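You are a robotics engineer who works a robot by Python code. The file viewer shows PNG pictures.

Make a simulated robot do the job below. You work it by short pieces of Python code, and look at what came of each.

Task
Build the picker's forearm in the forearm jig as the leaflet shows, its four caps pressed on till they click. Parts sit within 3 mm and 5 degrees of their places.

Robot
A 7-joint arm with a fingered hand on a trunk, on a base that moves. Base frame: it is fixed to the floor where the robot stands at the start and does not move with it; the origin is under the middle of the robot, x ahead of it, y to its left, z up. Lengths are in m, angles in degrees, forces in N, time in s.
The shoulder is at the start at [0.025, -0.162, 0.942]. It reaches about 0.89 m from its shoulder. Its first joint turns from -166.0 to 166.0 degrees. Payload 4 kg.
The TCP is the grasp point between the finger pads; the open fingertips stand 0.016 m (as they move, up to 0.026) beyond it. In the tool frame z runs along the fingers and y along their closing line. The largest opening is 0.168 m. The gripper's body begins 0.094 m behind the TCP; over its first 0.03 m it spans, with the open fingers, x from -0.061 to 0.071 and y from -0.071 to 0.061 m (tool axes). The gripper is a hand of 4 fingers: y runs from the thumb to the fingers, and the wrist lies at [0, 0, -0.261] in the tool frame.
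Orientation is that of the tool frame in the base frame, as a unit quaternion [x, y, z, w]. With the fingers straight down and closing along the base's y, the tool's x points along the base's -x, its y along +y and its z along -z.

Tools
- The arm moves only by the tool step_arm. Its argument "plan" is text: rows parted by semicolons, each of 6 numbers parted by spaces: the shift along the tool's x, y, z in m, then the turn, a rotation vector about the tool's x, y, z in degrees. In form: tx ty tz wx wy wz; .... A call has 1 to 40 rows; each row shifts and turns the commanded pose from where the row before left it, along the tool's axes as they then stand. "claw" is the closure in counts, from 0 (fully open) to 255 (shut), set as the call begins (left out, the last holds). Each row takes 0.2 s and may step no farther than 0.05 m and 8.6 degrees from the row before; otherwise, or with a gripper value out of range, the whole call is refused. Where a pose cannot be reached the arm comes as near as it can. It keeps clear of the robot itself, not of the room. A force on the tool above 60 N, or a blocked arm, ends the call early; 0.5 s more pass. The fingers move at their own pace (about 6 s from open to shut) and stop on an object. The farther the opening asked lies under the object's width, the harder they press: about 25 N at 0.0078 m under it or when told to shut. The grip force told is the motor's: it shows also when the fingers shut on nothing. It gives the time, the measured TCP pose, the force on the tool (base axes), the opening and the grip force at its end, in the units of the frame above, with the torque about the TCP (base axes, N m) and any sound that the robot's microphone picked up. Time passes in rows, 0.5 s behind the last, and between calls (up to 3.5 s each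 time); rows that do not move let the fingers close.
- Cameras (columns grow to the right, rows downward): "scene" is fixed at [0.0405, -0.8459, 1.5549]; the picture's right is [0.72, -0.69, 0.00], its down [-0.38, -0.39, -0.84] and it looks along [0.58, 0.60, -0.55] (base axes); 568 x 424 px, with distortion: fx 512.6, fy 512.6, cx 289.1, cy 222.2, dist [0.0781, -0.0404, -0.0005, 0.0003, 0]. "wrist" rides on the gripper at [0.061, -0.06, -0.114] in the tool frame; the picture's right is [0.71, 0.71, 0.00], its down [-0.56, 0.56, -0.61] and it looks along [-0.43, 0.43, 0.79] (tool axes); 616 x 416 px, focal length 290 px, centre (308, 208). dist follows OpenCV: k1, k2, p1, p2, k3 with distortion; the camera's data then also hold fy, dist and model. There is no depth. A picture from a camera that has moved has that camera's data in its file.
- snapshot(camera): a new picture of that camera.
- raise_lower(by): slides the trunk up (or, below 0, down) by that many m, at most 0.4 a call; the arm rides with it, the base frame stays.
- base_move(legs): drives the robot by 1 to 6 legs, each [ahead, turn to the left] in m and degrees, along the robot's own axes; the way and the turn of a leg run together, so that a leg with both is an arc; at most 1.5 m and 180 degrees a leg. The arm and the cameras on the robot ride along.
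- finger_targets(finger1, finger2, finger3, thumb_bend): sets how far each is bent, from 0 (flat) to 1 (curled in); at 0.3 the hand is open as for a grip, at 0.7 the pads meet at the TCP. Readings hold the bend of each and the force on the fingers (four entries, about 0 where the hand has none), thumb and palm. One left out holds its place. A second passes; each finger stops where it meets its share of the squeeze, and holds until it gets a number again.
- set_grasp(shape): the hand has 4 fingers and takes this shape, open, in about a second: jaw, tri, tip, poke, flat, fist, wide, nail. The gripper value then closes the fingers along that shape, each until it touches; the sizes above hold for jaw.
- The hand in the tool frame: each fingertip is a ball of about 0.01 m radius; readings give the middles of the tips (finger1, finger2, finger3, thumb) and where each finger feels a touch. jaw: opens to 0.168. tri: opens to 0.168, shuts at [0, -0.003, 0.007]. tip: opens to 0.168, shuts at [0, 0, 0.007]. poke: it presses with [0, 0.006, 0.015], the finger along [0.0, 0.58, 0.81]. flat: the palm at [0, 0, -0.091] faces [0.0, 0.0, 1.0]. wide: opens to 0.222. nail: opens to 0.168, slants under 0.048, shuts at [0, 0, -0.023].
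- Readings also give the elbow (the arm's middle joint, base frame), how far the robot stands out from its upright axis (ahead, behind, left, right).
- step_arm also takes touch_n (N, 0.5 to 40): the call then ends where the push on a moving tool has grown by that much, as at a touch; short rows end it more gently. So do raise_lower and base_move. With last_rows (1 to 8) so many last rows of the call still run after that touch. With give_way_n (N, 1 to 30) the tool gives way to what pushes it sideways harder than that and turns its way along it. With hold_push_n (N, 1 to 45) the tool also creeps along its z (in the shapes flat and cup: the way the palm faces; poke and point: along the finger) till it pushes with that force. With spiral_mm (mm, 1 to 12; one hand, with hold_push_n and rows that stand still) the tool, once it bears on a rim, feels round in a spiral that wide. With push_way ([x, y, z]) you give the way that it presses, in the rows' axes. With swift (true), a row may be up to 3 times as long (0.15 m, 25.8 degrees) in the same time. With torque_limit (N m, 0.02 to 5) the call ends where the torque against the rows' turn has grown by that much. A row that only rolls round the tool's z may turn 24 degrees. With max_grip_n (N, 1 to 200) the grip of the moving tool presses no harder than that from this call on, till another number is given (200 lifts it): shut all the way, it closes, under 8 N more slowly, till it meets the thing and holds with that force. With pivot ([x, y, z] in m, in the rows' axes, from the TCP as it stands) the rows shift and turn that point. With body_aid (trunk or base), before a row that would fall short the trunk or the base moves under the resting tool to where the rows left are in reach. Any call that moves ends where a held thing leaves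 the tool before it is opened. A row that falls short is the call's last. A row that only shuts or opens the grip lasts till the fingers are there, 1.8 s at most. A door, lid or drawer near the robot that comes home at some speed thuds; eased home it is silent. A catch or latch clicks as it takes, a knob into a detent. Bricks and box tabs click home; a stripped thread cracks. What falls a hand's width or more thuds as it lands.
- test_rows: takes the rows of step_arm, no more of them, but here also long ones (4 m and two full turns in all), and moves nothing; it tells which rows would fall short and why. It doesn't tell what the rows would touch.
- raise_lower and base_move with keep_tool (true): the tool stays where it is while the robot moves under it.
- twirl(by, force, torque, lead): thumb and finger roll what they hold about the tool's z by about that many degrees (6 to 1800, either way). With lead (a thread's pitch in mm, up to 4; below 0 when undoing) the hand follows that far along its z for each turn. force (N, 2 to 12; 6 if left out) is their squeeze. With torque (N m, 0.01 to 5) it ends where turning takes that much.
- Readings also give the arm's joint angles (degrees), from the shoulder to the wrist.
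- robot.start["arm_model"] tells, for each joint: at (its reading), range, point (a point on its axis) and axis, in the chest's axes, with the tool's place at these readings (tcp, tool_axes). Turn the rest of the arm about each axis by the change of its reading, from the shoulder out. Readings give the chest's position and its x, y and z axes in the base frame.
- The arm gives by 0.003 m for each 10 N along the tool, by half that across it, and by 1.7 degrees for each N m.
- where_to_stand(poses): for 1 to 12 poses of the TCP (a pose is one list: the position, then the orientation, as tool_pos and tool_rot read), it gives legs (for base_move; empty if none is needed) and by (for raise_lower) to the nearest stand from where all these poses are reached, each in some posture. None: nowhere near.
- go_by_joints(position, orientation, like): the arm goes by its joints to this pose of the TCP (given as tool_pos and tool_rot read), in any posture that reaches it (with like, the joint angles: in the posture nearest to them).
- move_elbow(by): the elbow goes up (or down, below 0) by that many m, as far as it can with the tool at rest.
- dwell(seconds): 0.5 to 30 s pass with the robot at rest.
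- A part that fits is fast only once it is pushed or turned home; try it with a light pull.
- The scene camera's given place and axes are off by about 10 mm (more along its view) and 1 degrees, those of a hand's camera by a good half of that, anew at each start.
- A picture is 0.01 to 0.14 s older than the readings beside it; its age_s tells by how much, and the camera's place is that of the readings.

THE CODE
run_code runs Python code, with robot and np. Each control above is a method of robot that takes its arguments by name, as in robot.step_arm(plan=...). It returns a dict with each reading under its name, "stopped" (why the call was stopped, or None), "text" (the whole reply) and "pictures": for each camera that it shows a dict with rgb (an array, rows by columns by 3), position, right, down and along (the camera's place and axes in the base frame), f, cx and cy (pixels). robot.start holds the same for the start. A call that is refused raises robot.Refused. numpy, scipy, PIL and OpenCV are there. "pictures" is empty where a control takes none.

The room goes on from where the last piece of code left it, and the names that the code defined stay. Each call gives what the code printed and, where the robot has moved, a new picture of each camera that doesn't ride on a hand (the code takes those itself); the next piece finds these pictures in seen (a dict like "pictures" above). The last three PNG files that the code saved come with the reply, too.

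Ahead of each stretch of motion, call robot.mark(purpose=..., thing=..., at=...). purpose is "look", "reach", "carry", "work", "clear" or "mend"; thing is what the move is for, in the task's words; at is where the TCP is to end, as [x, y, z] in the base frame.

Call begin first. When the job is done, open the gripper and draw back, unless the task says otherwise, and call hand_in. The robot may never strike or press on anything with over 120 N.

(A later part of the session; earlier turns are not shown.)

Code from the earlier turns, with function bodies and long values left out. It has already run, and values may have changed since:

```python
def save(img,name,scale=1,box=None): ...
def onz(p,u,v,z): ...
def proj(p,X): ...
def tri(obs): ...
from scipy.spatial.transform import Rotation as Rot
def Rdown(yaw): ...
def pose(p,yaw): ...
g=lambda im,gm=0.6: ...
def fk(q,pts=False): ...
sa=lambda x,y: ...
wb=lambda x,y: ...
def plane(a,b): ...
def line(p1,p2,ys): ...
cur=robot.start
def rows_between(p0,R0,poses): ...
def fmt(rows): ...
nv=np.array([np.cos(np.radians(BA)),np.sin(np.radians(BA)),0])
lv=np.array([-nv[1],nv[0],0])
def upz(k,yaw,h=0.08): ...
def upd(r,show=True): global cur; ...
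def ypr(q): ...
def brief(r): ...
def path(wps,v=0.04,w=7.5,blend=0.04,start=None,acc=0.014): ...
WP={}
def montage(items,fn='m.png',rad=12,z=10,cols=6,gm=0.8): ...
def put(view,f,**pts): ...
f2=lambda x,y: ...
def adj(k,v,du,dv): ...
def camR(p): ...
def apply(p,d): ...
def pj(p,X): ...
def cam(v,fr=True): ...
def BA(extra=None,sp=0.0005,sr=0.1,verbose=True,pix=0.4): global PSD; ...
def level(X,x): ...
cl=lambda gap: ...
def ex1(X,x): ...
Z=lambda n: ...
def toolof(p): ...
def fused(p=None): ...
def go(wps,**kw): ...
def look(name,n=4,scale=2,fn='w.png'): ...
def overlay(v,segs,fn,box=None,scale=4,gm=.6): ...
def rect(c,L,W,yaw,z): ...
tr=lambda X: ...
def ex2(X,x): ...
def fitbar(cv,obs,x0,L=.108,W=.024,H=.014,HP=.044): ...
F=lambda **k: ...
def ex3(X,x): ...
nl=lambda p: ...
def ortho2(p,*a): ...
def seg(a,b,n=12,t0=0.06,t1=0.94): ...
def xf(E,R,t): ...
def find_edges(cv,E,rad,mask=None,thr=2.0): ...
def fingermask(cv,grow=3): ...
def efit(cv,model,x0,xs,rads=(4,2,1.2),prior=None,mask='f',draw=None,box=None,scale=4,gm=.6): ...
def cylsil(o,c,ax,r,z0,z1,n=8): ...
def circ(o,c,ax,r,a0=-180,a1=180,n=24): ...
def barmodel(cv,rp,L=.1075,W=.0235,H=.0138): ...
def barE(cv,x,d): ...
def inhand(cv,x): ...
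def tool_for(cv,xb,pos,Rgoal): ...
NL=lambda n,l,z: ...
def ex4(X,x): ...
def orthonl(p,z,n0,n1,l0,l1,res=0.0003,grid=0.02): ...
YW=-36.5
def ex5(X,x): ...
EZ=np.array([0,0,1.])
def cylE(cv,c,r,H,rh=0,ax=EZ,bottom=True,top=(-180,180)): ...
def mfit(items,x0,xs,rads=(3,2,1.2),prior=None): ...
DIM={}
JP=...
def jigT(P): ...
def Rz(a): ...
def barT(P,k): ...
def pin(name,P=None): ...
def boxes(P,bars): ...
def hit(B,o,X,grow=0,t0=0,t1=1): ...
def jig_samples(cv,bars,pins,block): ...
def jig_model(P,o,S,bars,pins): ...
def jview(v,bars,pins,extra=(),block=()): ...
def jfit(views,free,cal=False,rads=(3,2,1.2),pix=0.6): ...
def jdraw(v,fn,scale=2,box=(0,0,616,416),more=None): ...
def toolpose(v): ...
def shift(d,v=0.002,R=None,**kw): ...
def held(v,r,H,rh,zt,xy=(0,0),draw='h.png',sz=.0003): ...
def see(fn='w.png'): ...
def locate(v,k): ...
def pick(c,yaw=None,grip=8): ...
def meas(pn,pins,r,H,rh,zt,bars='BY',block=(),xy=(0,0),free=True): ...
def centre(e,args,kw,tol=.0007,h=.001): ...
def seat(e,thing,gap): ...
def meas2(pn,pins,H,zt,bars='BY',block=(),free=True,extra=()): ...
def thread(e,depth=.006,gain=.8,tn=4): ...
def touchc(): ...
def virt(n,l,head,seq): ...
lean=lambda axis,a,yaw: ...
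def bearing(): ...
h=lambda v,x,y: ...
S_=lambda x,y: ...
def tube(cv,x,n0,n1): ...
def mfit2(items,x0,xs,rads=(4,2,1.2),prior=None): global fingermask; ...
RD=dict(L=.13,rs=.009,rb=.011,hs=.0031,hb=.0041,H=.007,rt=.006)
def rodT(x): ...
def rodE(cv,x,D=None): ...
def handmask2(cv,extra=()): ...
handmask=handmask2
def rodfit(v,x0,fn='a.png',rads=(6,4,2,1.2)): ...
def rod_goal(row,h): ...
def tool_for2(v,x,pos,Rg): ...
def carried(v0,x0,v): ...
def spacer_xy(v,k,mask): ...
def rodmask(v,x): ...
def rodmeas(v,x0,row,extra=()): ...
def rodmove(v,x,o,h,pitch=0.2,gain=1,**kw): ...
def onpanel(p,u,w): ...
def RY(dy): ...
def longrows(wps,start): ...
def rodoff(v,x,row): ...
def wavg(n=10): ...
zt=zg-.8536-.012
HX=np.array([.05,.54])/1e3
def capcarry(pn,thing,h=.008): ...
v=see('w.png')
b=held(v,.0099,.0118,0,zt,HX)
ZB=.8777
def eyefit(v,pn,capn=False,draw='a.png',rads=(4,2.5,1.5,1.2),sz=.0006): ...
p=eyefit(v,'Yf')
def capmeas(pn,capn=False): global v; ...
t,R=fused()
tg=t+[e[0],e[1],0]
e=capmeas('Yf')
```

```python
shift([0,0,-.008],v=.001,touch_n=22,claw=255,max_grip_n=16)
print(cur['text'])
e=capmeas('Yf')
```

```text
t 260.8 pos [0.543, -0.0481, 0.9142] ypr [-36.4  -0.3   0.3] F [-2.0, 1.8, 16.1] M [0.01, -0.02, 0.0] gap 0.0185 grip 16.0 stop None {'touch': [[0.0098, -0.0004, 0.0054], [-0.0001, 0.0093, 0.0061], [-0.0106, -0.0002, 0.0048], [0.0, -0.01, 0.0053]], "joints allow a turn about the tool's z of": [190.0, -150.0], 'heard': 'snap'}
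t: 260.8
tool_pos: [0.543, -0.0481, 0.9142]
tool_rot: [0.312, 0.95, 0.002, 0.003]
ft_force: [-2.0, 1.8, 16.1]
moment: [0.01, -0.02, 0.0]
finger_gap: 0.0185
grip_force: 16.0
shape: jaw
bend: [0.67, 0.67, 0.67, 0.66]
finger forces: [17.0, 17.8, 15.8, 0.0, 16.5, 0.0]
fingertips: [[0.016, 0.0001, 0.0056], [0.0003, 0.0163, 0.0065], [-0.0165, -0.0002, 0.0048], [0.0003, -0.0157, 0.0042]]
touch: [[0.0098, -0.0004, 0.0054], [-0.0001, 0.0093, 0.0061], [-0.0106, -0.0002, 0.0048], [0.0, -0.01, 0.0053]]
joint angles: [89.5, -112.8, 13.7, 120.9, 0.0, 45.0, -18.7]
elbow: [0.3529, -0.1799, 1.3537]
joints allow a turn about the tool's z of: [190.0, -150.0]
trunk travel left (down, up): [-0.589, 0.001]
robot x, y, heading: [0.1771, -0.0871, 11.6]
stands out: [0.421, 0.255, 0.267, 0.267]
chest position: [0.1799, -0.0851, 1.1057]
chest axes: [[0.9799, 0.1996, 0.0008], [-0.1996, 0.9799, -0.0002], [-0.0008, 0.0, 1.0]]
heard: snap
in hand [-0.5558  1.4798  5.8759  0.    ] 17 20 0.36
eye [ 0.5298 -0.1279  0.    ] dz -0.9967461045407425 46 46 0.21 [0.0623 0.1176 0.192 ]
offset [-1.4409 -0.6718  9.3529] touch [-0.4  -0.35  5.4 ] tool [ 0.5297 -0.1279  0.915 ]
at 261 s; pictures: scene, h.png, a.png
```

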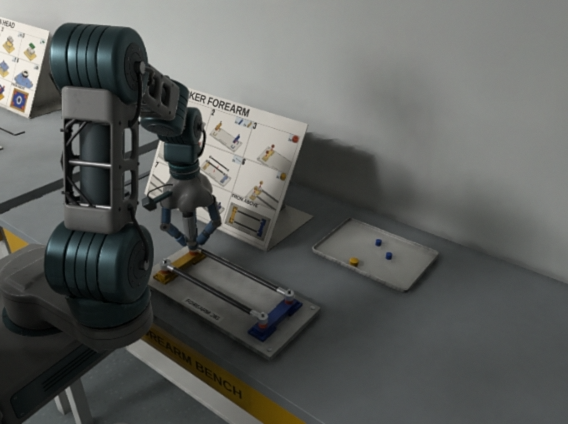

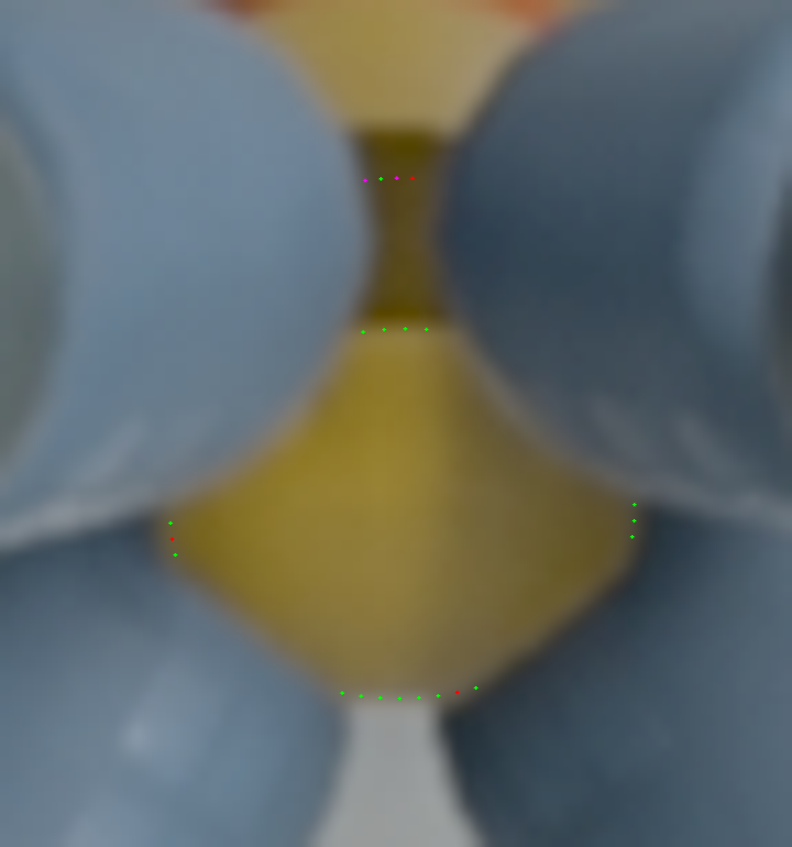

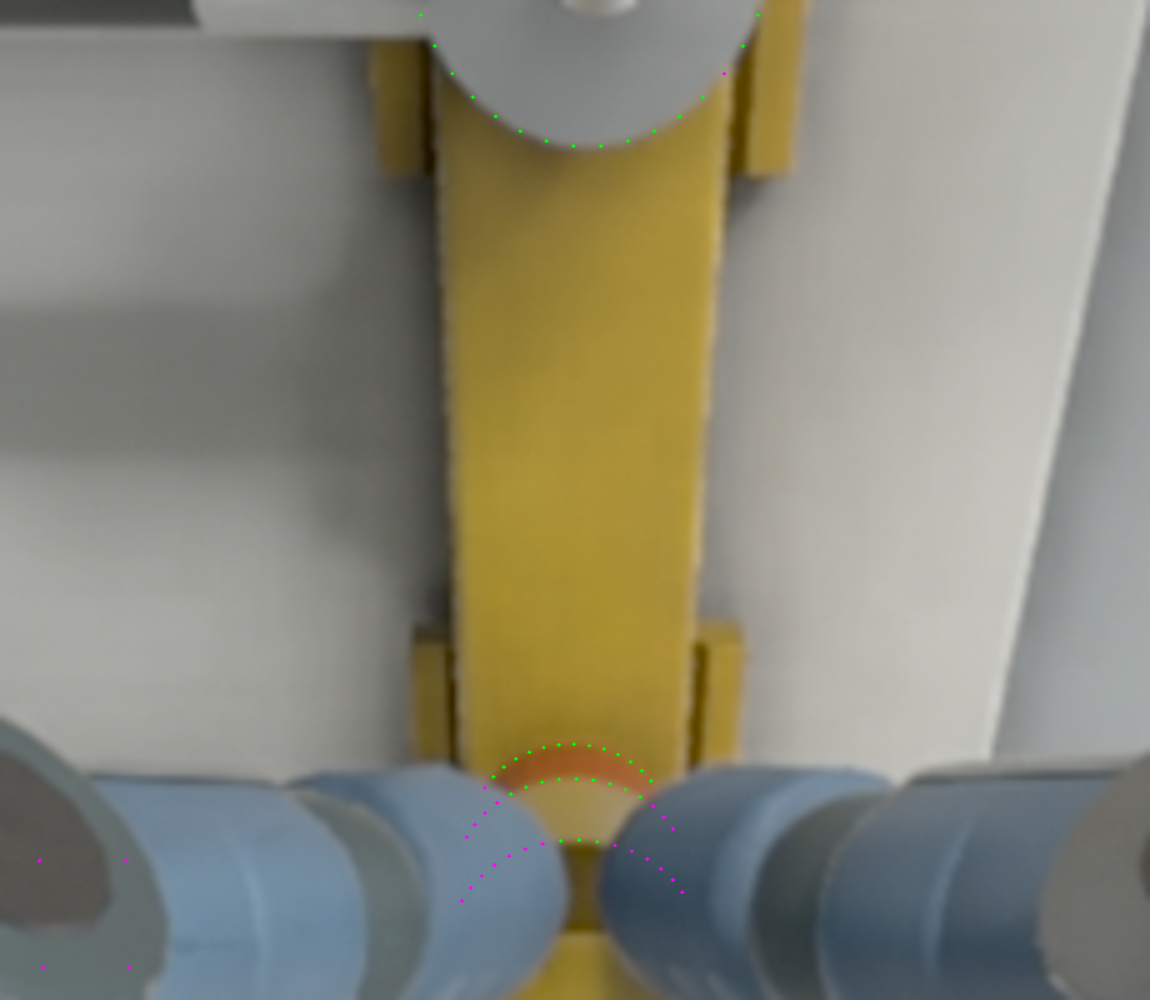

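```python
shift([0,0,.0085],v=.002,max_grip_n=10,extra=2)
print(cur['mean force'] if 'mean force' in cur else None)
v=see(None);b=held(v,.0099,.0118,0,zt,HX,sz=.002);p=eyefit(v,'Yf',sz=.005);print(nl(p-b)*1e3,toolpose(v)[0])
```

```text
t 262.7 pos [0.5441, -0.0503, 0.9176] ypr [-36.7   0.    0.1] F [-1.0, 1.3, 0.1] M [0.03, 0.02, 0.0] gap 0.0176 grip 9.8 stop None {'mean force': [-1.61, 1.24, 0.07], 'touch': [[0.0101, -0.0003, 0.0067], [-0.0002, 0.0101, 0.006], [-0.0091, -0.0003, 0.007], [0.0005, -0.01, 0.0062]], "joints allow a turn about the tool's z of": [190.0, -150.0]}
[-1.61, 1.24, 0.07]
in hand [0.5632 0.3549 5.2276 0.    ] 21 22 0.19
eye [ 0.5302 -0.1288  0.    ] dz 0.26960105907670007 43 45 0.23 [0.0648 0.1189 0.203 ]
[0.1681 0.1542 7.4529] [ 0.5435 -0.0498  0.9175]
at 263 s; pictures: scene, h.png, a.png
```

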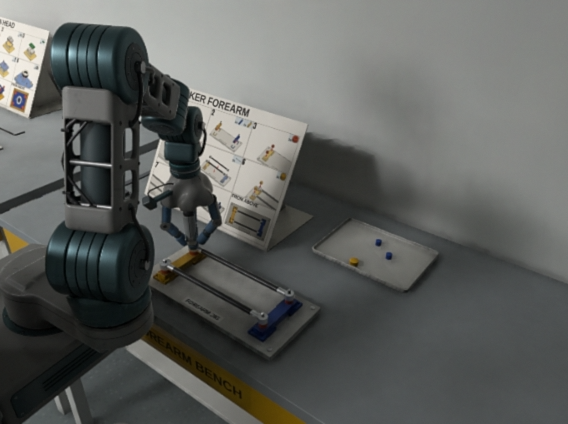

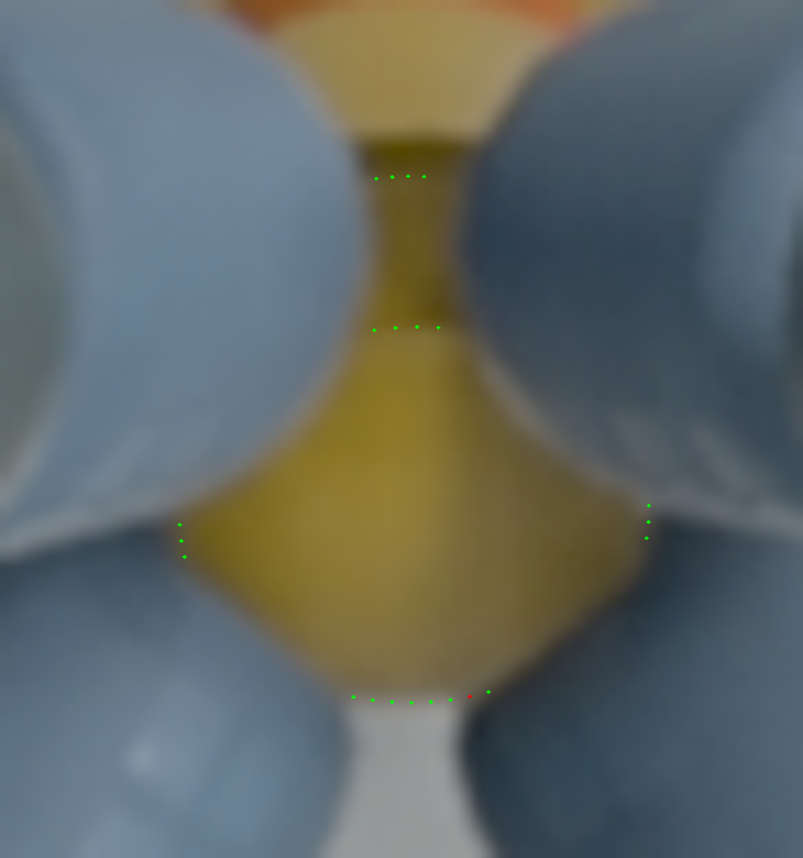

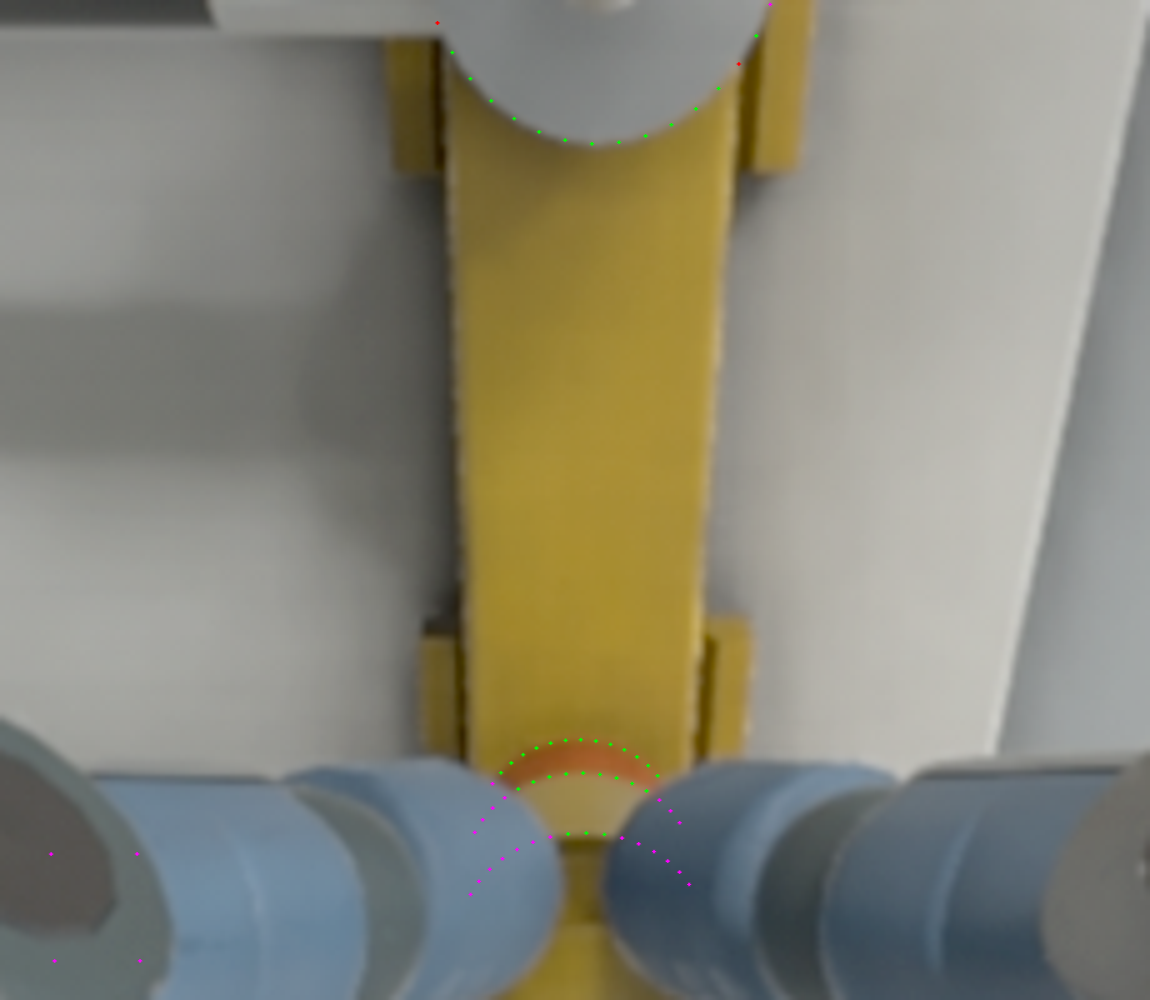

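```python
shift([-.0004,.0003,.0028],v=.001,touch_n=4,extra=3)
v=see(None);b=held(v,.0099,.0118,0,.0053,HX,sz=.002);p=eyefit(v,'Yf',sz=.005);print(nl(p-b)*1e3,toolpose(v)[0])
```

```text
t 264.4 pos [0.542, -0.0492, 0.9186] ypr [-36.7  -0.    0.3] F [-0.7, 0.9, -1.5] M [0.04, -0.03, 0.0] gap 0.017 grip 10.2 stop None {'mean force': [-0.06, 0.41, -1.05], 'touch': [[0.0101, -0.0003, 0.0052], [-0.0004, 0.0103, 0.0056], [-0.0098, -0.0006, 0.0061], [0.0001, -0.0099, 0.0061]], "joints allow a turn about the tool's z of": [190.0, -150.0]}
in hand [ 0.9893 -0.1698  4.468   0.    ] 19 22 0.18
eye [ 0.5292 -0.1278  0.    ] dz 2.477461008163229 39 43 0.31 [0.0743 0.2102 0.2338]
[ 0.9459 -0.0158  7.0065] [ 0.5422 -0.0488  0.9194]
at 264 s; pictures: scene, h.png, a.png
```

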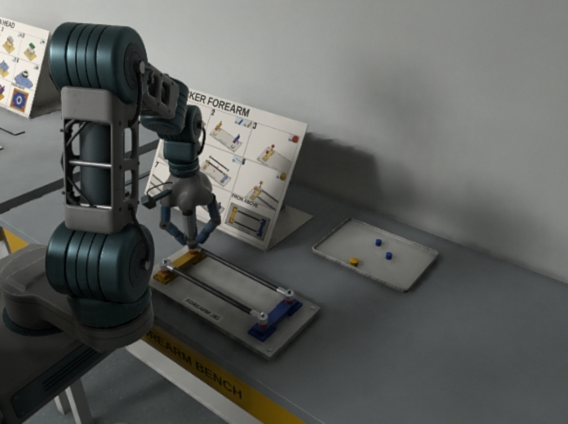

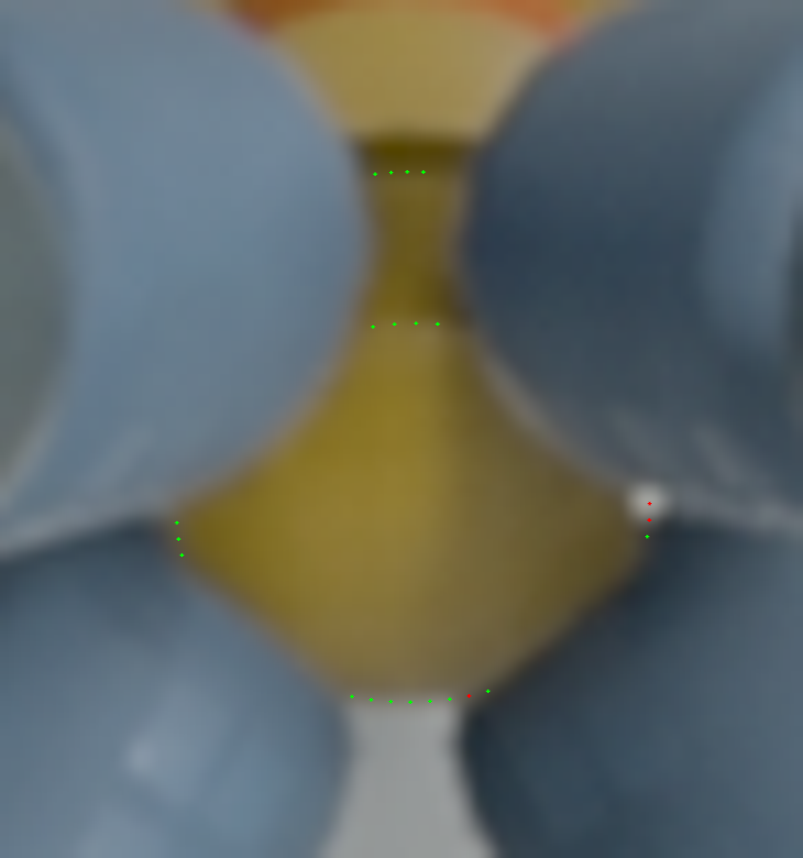

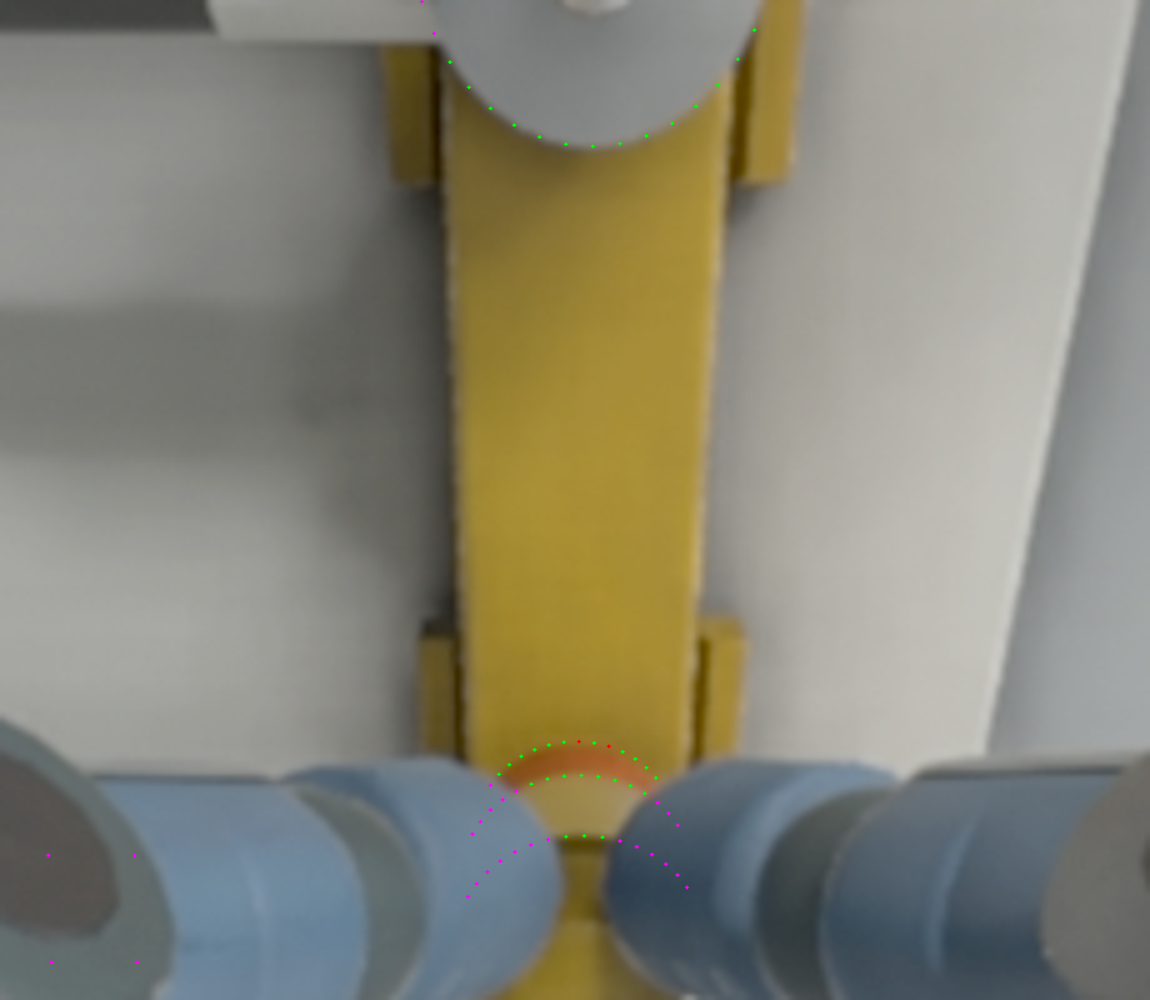

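```python
shift([0,0,-.0028],v=.0015)
t,R=fused()
robot.mark(purpose='clear',thing='first yellow cap',at=[t[0],t[1],.955])
upd(robot.step_arm(plan=Z(1),claw=cl(.029)))
shift([0,0,.036],v=.016)
v=see('a.png')
c=DIM['y2'][:2]
robot.mark(purpose='reach',thing='second yellow cap',at=[c[0],c[1],.88])
R=Rdown(YW)
go([(NL(.57,-.35,.962),R),(NL(.715,-.41,.93),R),([c[0],c[1],.894],R)],claw=cl(.022),acc=.011)
v=see('w.png');c=locate(v,'y2');print(cur['fingertips'])
```

```text
t 265.3 pos [0.5422, -0.0485, 0.9172] ypr [-36.7   0.    0.1] F [0.3, 1.0, -1.0] M [0.04, -0.01, -0.02] gap 0.0169 grip 10.2 stop None {'touch': [[0.0103, 0.0003, 0.0063], [0.0001, 0.0104, 0.0063], [-0.0088, -0.0004, 0.0051], [-0.0002, -0.0101, 0.0056]], "joints allow a turn about the tool's z of": [190.0, -150.0]}
t 266.3 pos [0.5419, -0.0488, 0.9174] ypr [-36.7   0.    0.1] F [0.3, -0.1, 0.5] M [0.02, -0.05, -0.02] gap 0.0296 grip 0.0 stop None {'mean force': [0.14, 0.4, -0.27], "joints allow a turn about the tool's z of": [190.0, -150.0]}
t 267.4 pos [0.5436, -0.0508, 0.9536] ypr [-36.7   0.    0.1] F [-1.0, 0.2, 0.1] M [0.0, -0.01, 0.01] gap 0.03 grip 0.0 stop None {"joints allow a turn about the tool's z of": [190.0, -150.0]}
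t 270.7 pos [0.7888, -0.2987, 0.8947] ypr [-36.7   0.    0.1] F [0.2, 0.2, -1.2] M [0.01, -0.01, 0.01] gap 0.0212 grip 0.0 stop None {"joints allow a turn about the tool's z of": [240.0, -110.0]}
y2 at [ 0.7885 -0.3   ] shift [0.5068 0.2608] 26 26 tool [ 0.7889 -0.2986  0.8949]
[[0.0196, 0.0005, 0.0069], [-0.0001, 0.0195, 0.0065], [-0.0205, -0.0002, 0.0069], [-0.0004, -0.0209, 0.0072]]
at 271 s; pictures: scene, a.png, w.png, h.png
```

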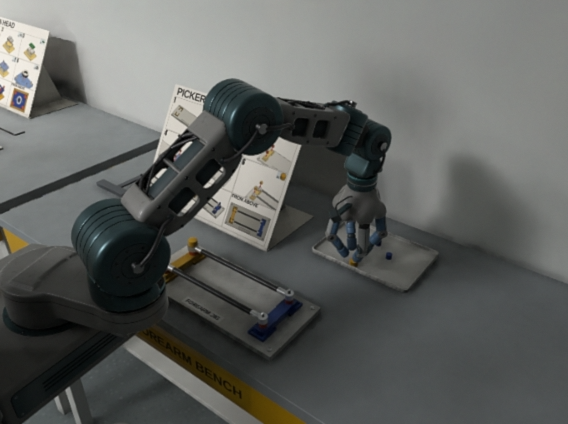

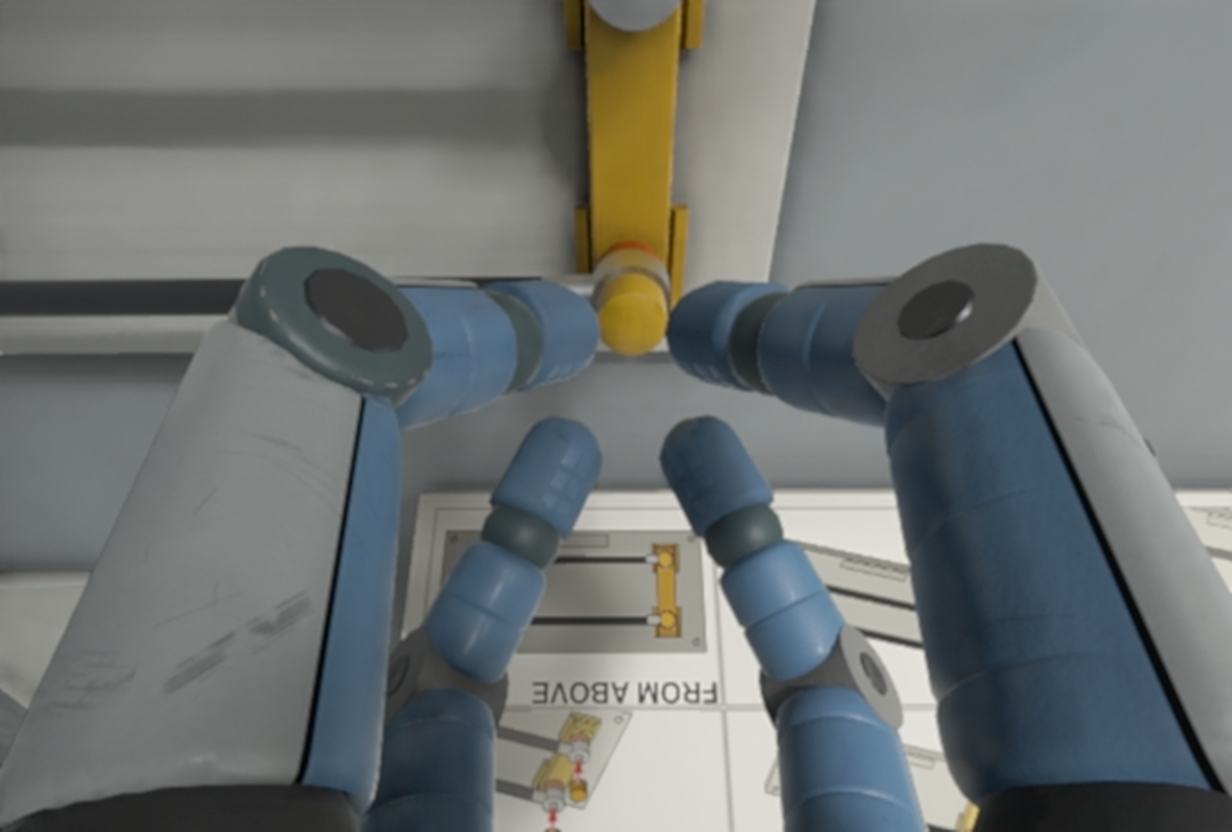

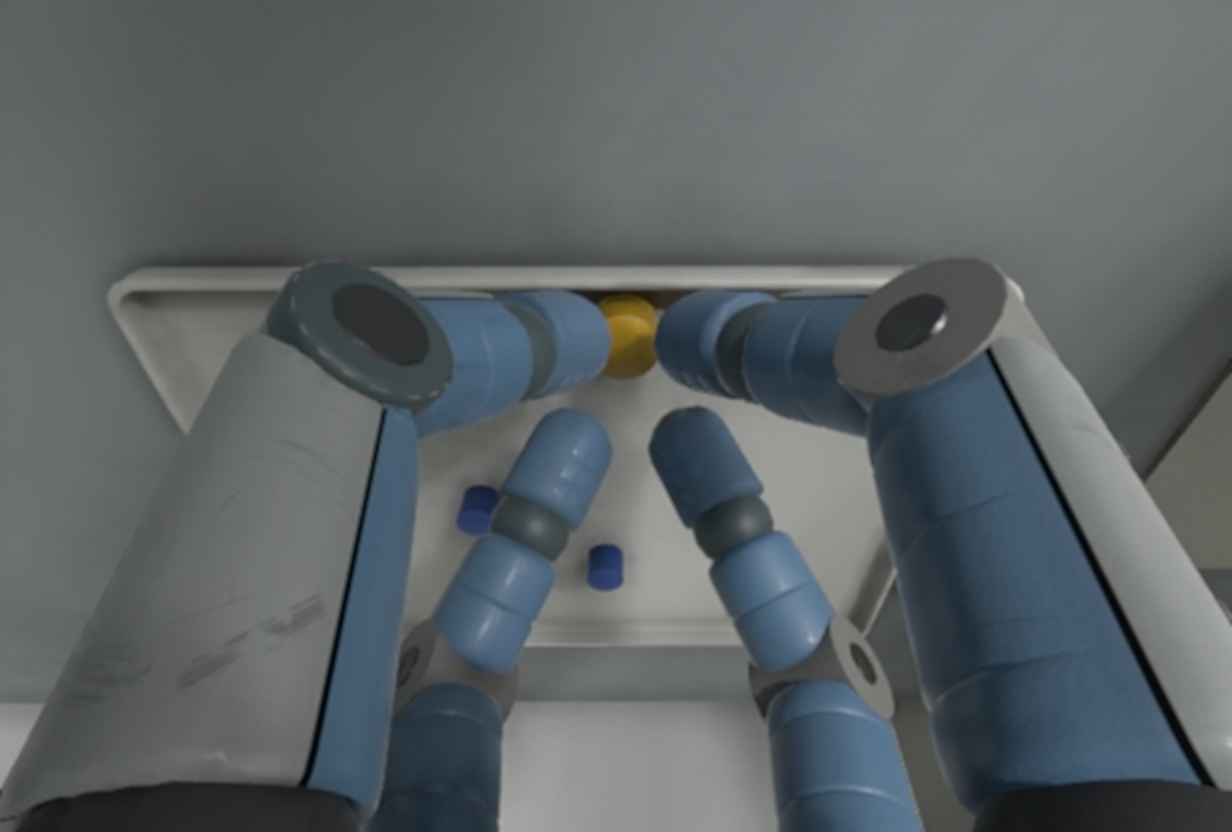

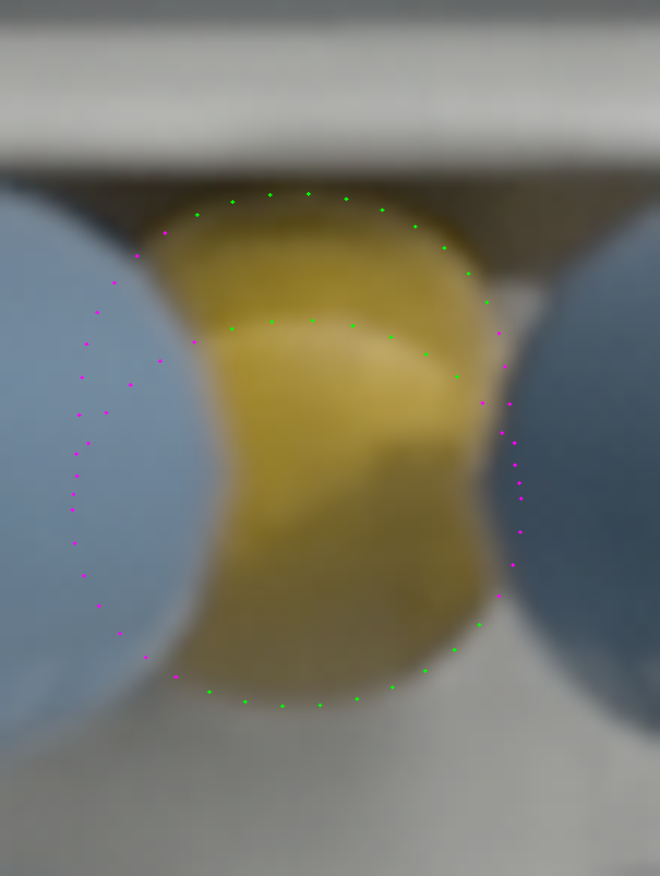

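```python
R=Rdown(YW);c3=np.r_[c,0]
go([(c3+[0,0,.886],R),(c3+[0,0,.8795],R)],v=.003,blend=.002,touch_n=2.5,test=False)
t,_=fused();print(t,cur['finger forces'])
if t[2]<.8815:
    robot.mark(purpose='work',thing='second yellow cap',at=list(c3+nv*.02+[0,0,.879]))
    go([(c3+nv*.006+[0,0,.8795],R),(c3+nv*.021+[0,0,.879],R)],v=.003,blend=.002,touch_n=5,test=False)
v=see('w.png');print(cur['finger forces'],nl(fused()[0]))
```

```text
t 272.7 pos [0.786, -0.3012, 0.8805] ypr [-36.   -0.1   0.1] F [-0.7, -1.0, 1.0] M [-0.03, 0.02, -0.01] gap 0.0212 grip 0.0 stop stopped in row 6: the force on the tool changed by as much as was asked; the commanded pose now lies on the row's line, as far along as the tool got {'touch': [None, None, None, [-0.0019, -0.0211, 0.0179]], "joints allow a turn about the tool's z of": [240.0, -110.0], 'stopped in row 6': "the force on the tool changed by as much as was asked; the commanded pose now lies on the row's line, as far along as the tool got"}
[ 0.7863 -0.3008  0.8803] [0.0, 0.0, 0.1, 0.0, 0.7, 0.0]
t 274.9 pos [0.8104, -0.297, 0.8789] ypr [-36.6   0.   -0.4] F [0.4, 0.7, 0.3] M [-0.01, 0.02, -0.01] gap 0.0211 grip 0.0 stop None {"joints allow a turn about the tool's z of": [240.0, -110.0]}
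[0.1, 0.1, 0.1, 0.1, 0.2, 0.0] [ 0.7581 -0.4135  0.8794]
at 275 s; pictures: scene, w.png
```

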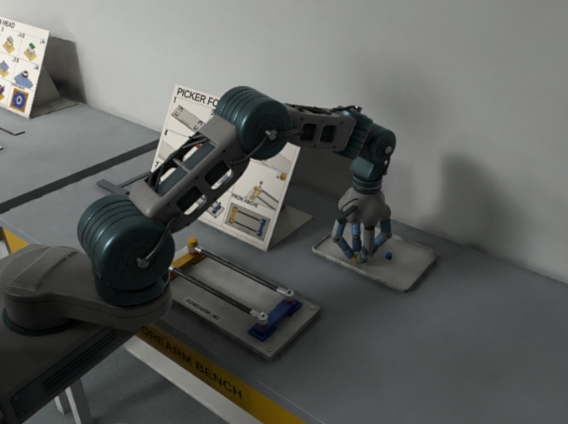

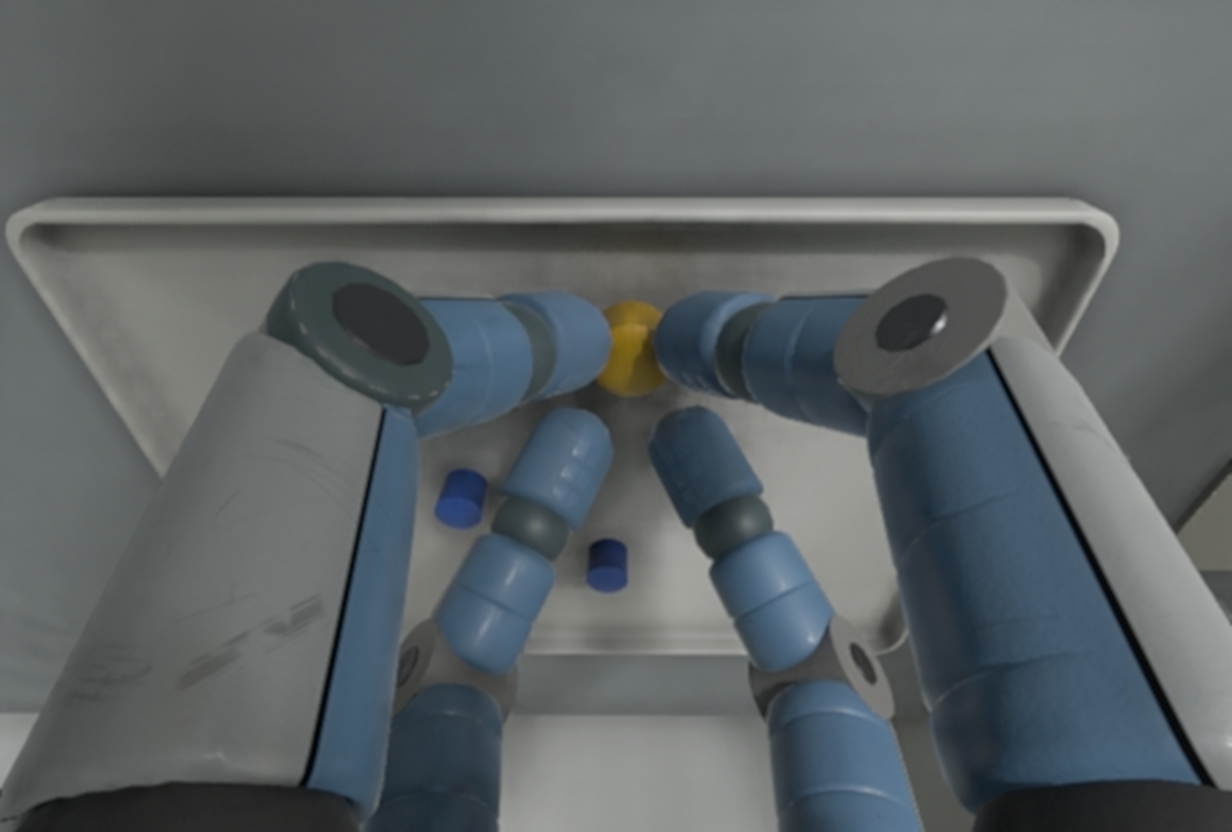

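```python
q=onz(cam(v),632/2,361/2,.8655);DIM['y2'][:2]=q[:2];c=locate(v,'y2');print(nl(np.r_[c,0]),nl(onz(cam(v),630/2,221/2,.8615)))
for k in('b1','b2'):
    cv=cam(v);cv['tips']=WP[v]['tips'];D=DIM[k]
    xx,i=efit(cv,lambda x:cylE(cv,[x[0],x[1],.8536],D[3],D[4],0),D[:2],[.001]*2,rads=(4,3,1.5));print(k,xx,nl(np.r_[xx,0]),i['inl'],i['n'])
```

```text
y2 at [ 0.8044 -0.2976] shift [ 0.0319 -0.343 ] 26 27 tool [ 0.8109 -0.2969  0.8794]
[ 0.7516 -0.4132  0.    ] [ 0.7196 -0.4136  0.8615]
b1 [ 0.8887 -0.2922] [ 0.8357 -0.4204  0.    ] 59 59
b2 [ 0.8636 -0.3397] [ 0.8039 -0.4636  0.    ] 55 60
at 275 s; pictures: h.png
```

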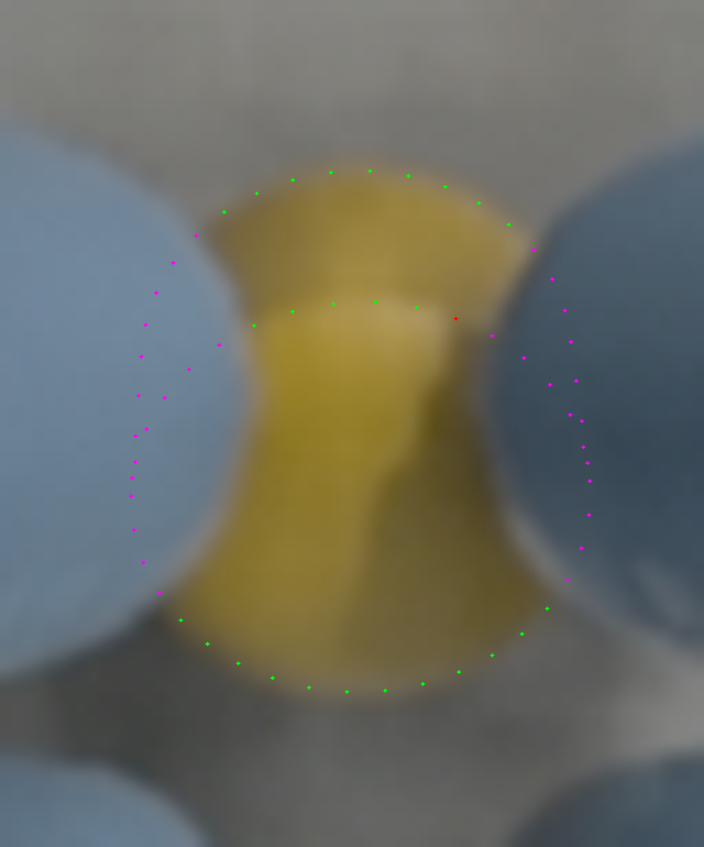

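```python
robot.mark(purpose='reach',thing='second yellow cap',at=[c[0],c[1],.872])
R=Rdown(YW);c3=np.r_[c,0]+nv*.0012
go([(c3+[0,0,.878],R),(c3+[0,0,.868],R)],v=.0022,blend=.002,touch_n=2.5,test=False,claw=cl(.027))
z=fused()[0][2];print('touch z',z,nl(fused()[0]));assert z<.8735
upd(robot.step_arm(plan=Z(2),claw=255,max_grip_n=8));print(cur['finger forces'],touchc())
zg=fused()[0][2];zt=zg-.8536-.012
v=see('w.png');b=held(v,.0099,.0118,0,zt);print(b,zt)
```

```text
t 277.1 pos [0.804, -0.2983, 0.8717] ypr [-36.6  -0.1   0.1] F [0.2, -0.3, 0.6] M [0.03, -0.01, 0.01] gap 0.0264 grip 0.0 stop stopped in row 8: the force on the tool changed by as much as was asked; the commanded pose now lies on the row's line, as far along as the tool got {'touch': [None, [0.0006, 0.0242, 0.0184], None, None], "joints allow a turn about the tool's z of": [240.0, -110.0], 'stopped in row 8': "the force on the tool changed by as much as was asked; the commanded pose now lies on the row's line, as far along as the tool got"}
touch z 0.8717637135427291 [ 0.7516 -0.413   0.8718]
t 278.2 pos [0.804, -0.2984, 0.8716] ypr [-36.6  -0.1   0.1] F [0.6, 0.0, -0.2] M [0.0, 0.04, -0.01] gap 0.0154 grip 8.0 stop None {'mean force': [0.22, 0.15, 0.87], 'touch': [[0.0103, -0.0004, 0.0059], [-0.0002, 0.0104, 0.0071], [-0.01, -0.0001, 0.0057], [0.0003, -0.0103, 0.0067]], "joints allow a turn about the tool's z of": [240.0, -110.0]}
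[6.6, 8.0, 6.6, 0.1, 7.8, 0.0] [0.15 0.05 6.35]
in hand [0.3233 0.2356 6.0672 0.    ] 21 22 0.24
[ 0.8044 -0.2971  0.8538] 0.006097427307237401
at 278 s; pictures: scene, w.png, h.png
```

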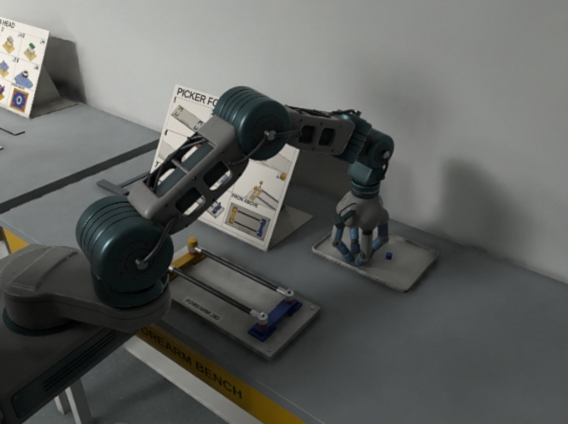

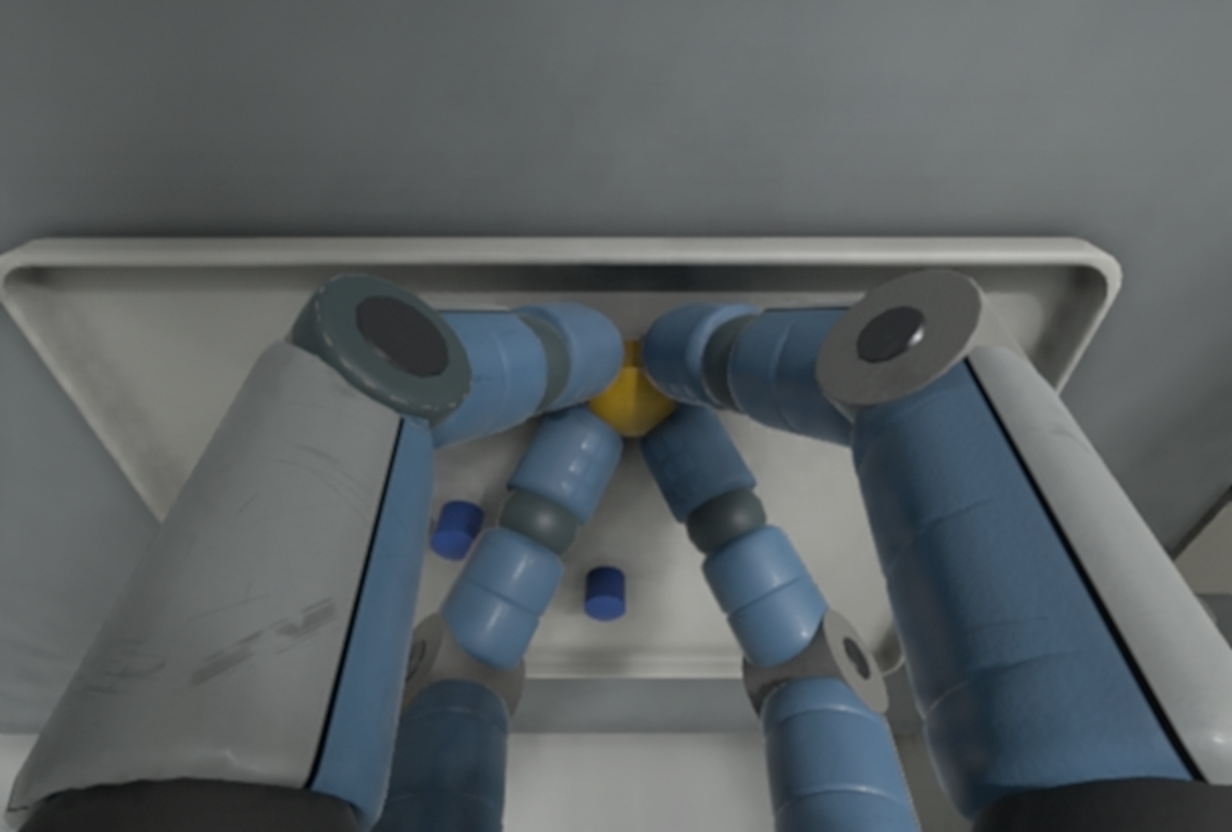

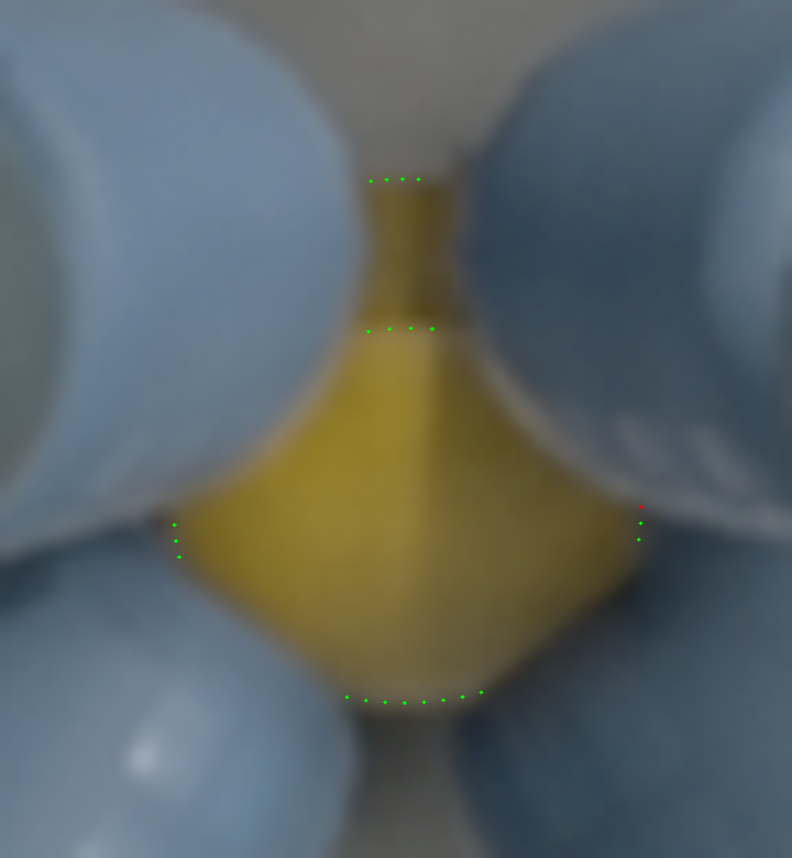

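```python
HX=np.array([.3,.25])/1e3
JP['Yy']=0.05;JP['Yl']=-.0012;JP['Yn']=.0006;JP['By']=0.05;JP['Bl']=-.0012;JP['Bn']=0.0002
print([nl(pin(k)) for k in('Yn','Yf','Bn','Bf')])
def eyefit(v,pn,capn=False,draw='a.png',rads=(4,2.5,1.5,1.2),sz=.0006):
    cv=cam(v);o=cv['position'];k=pn[0];re=RD['rb'] if k=='Y' else RD['rs'];rs=.0109 if k=='Y' else .0079;rc=.0099 if k=='Y' else .0069
    p0=pin(pn);d=pin(k+('n' if pn[1]=='f' else 'f'))-p0;a0=np.arctan2(d[1],d[0]);ro=(pin('Bn')-pin('Yn'))*(1 if k=='Y' else -1);ro[2]=0;ro/=np.linalg.norm(ro)
    def m(x):
        c=np.r_[x[:2],ZB+x[2]];c2=c+.080*np.array([np.cos(x[3]),np.sin(x[3]),0])
        E=[circ(o,c,EZ,rs,120,240,14),circ(o,c+EZ*.010,EZ,re,115,245,16),circ(o,c+EZ*.022,EZ,re,115,245,16)]
        if pn[1]=='f':
            E+=[circ(o,c2+EZ*.022,EZ,re,-180,180,40)]
        else:
            E+=[circ(o,c2,EZ,rs,130,230,8),circ(o,c2+EZ*.010,EZ,re,115,245,10),circ(o,c2+EZ*.022,EZ,re,115,245,10)]
        if capn:E+=[circ(o,c2+EZ*.0343,EZ,rc,-180,180,30)]
        r2=Rot.from_euler('z',x[4]).apply(ro)
        E+=[cylsil(o,c+EZ*.016,r2,RD['rt'],.10,.16,6)]
        return np.vstack(E)
    mk=handmask(cv,[[[290,170],[342,170],[342,222],[290,222]]])
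    x,i=efit(cv,m,[p0[0],p0[1],0,a0,0],[.001]*3+[.01]*2,rads=rads,mask=mk,prior=lambda x:np.r_[np.repeat(x[2]/sz/10,16),(x[3]-a0)/.02,np.repeat(x[4]/.004/10,16)],draw=draw,box=(200,0,430,230) if pn[1]=='f' else (200,125,430,355),scale=4)
    print('eye',nl(np.r_[x[:2],0]),'dz',x[2]*1e3,i['inl'],i['n'],i['rms'],i['sd'][:3]*1e3)
    return np.r_[x[:2],ZB+x[2]+.030]
def capcarry(pn,thing,h=.007):
    t,R=fused();R=Rdown(YW);p=pin(pn);tg=p+[0,0,h]-R.apply([*HX,zt+.0118])
    robot.mark(purpose='carry',thing=thing,at=[tg[0],tg[1],.918])
    W=[(t+[0,0,.035],R)]
    if pn[0]=='Y': W+=[(NL(.56,-.34,.96),R),(tg+[0,0,.02]-lv*.02+nv*.006,R)]
    else: W+=[(NL(.68,-.40,.958),R),(tg+[0,0,.024]+nv*.02,R)]
    go(W+[(tg,R)],v=.035,acc=.006)
capcarry('Yn','second yellow cap')
e=capmeas('Yn',True);save(WP[v]['rgb'],'w.png',2)
```

```text
[array([ 0.45  , -0.1285,  0.9079]), array([ 0.5298, -0.1286,  0.9079]), array([ 0.4489, -0.3886,  0.9077]), array([ 0.5287, -0.3887,  0.9077])]
t 282.4 pos [0.4652, -0.0596, 0.933] ypr [-36.6   0.3   0.1] F [-0.3, -0.1, 0.2] M [0.01, 0.0, 0.0] gap 0.0153 grip 8.0 stop None {'touch': [[0.01, -0.0001, 0.0065], [0.0, 0.0108, 0.007], [-0.0099, 0.0003, 0.0065], [-0.0002, -0.0098, 0.007]], "joints allow a turn about the tool's z of": [190.0, -160.0]}
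in hand [0.3413 0.119  6.1107 0.    ] 20 21 0.29
eye [ 0.4504 -0.128   0.    ] dz -0.7563664247349116 96 97 0.31 [0.1283 0.103  0.178 ]
offset [-0.284  -0.5077 -7.7711] touch [0.05 0.5  6.75] tool [ 0.4509 -0.1279  0.9326]
at 282 s; pictures: scene, h.png, a.png, w.png
```

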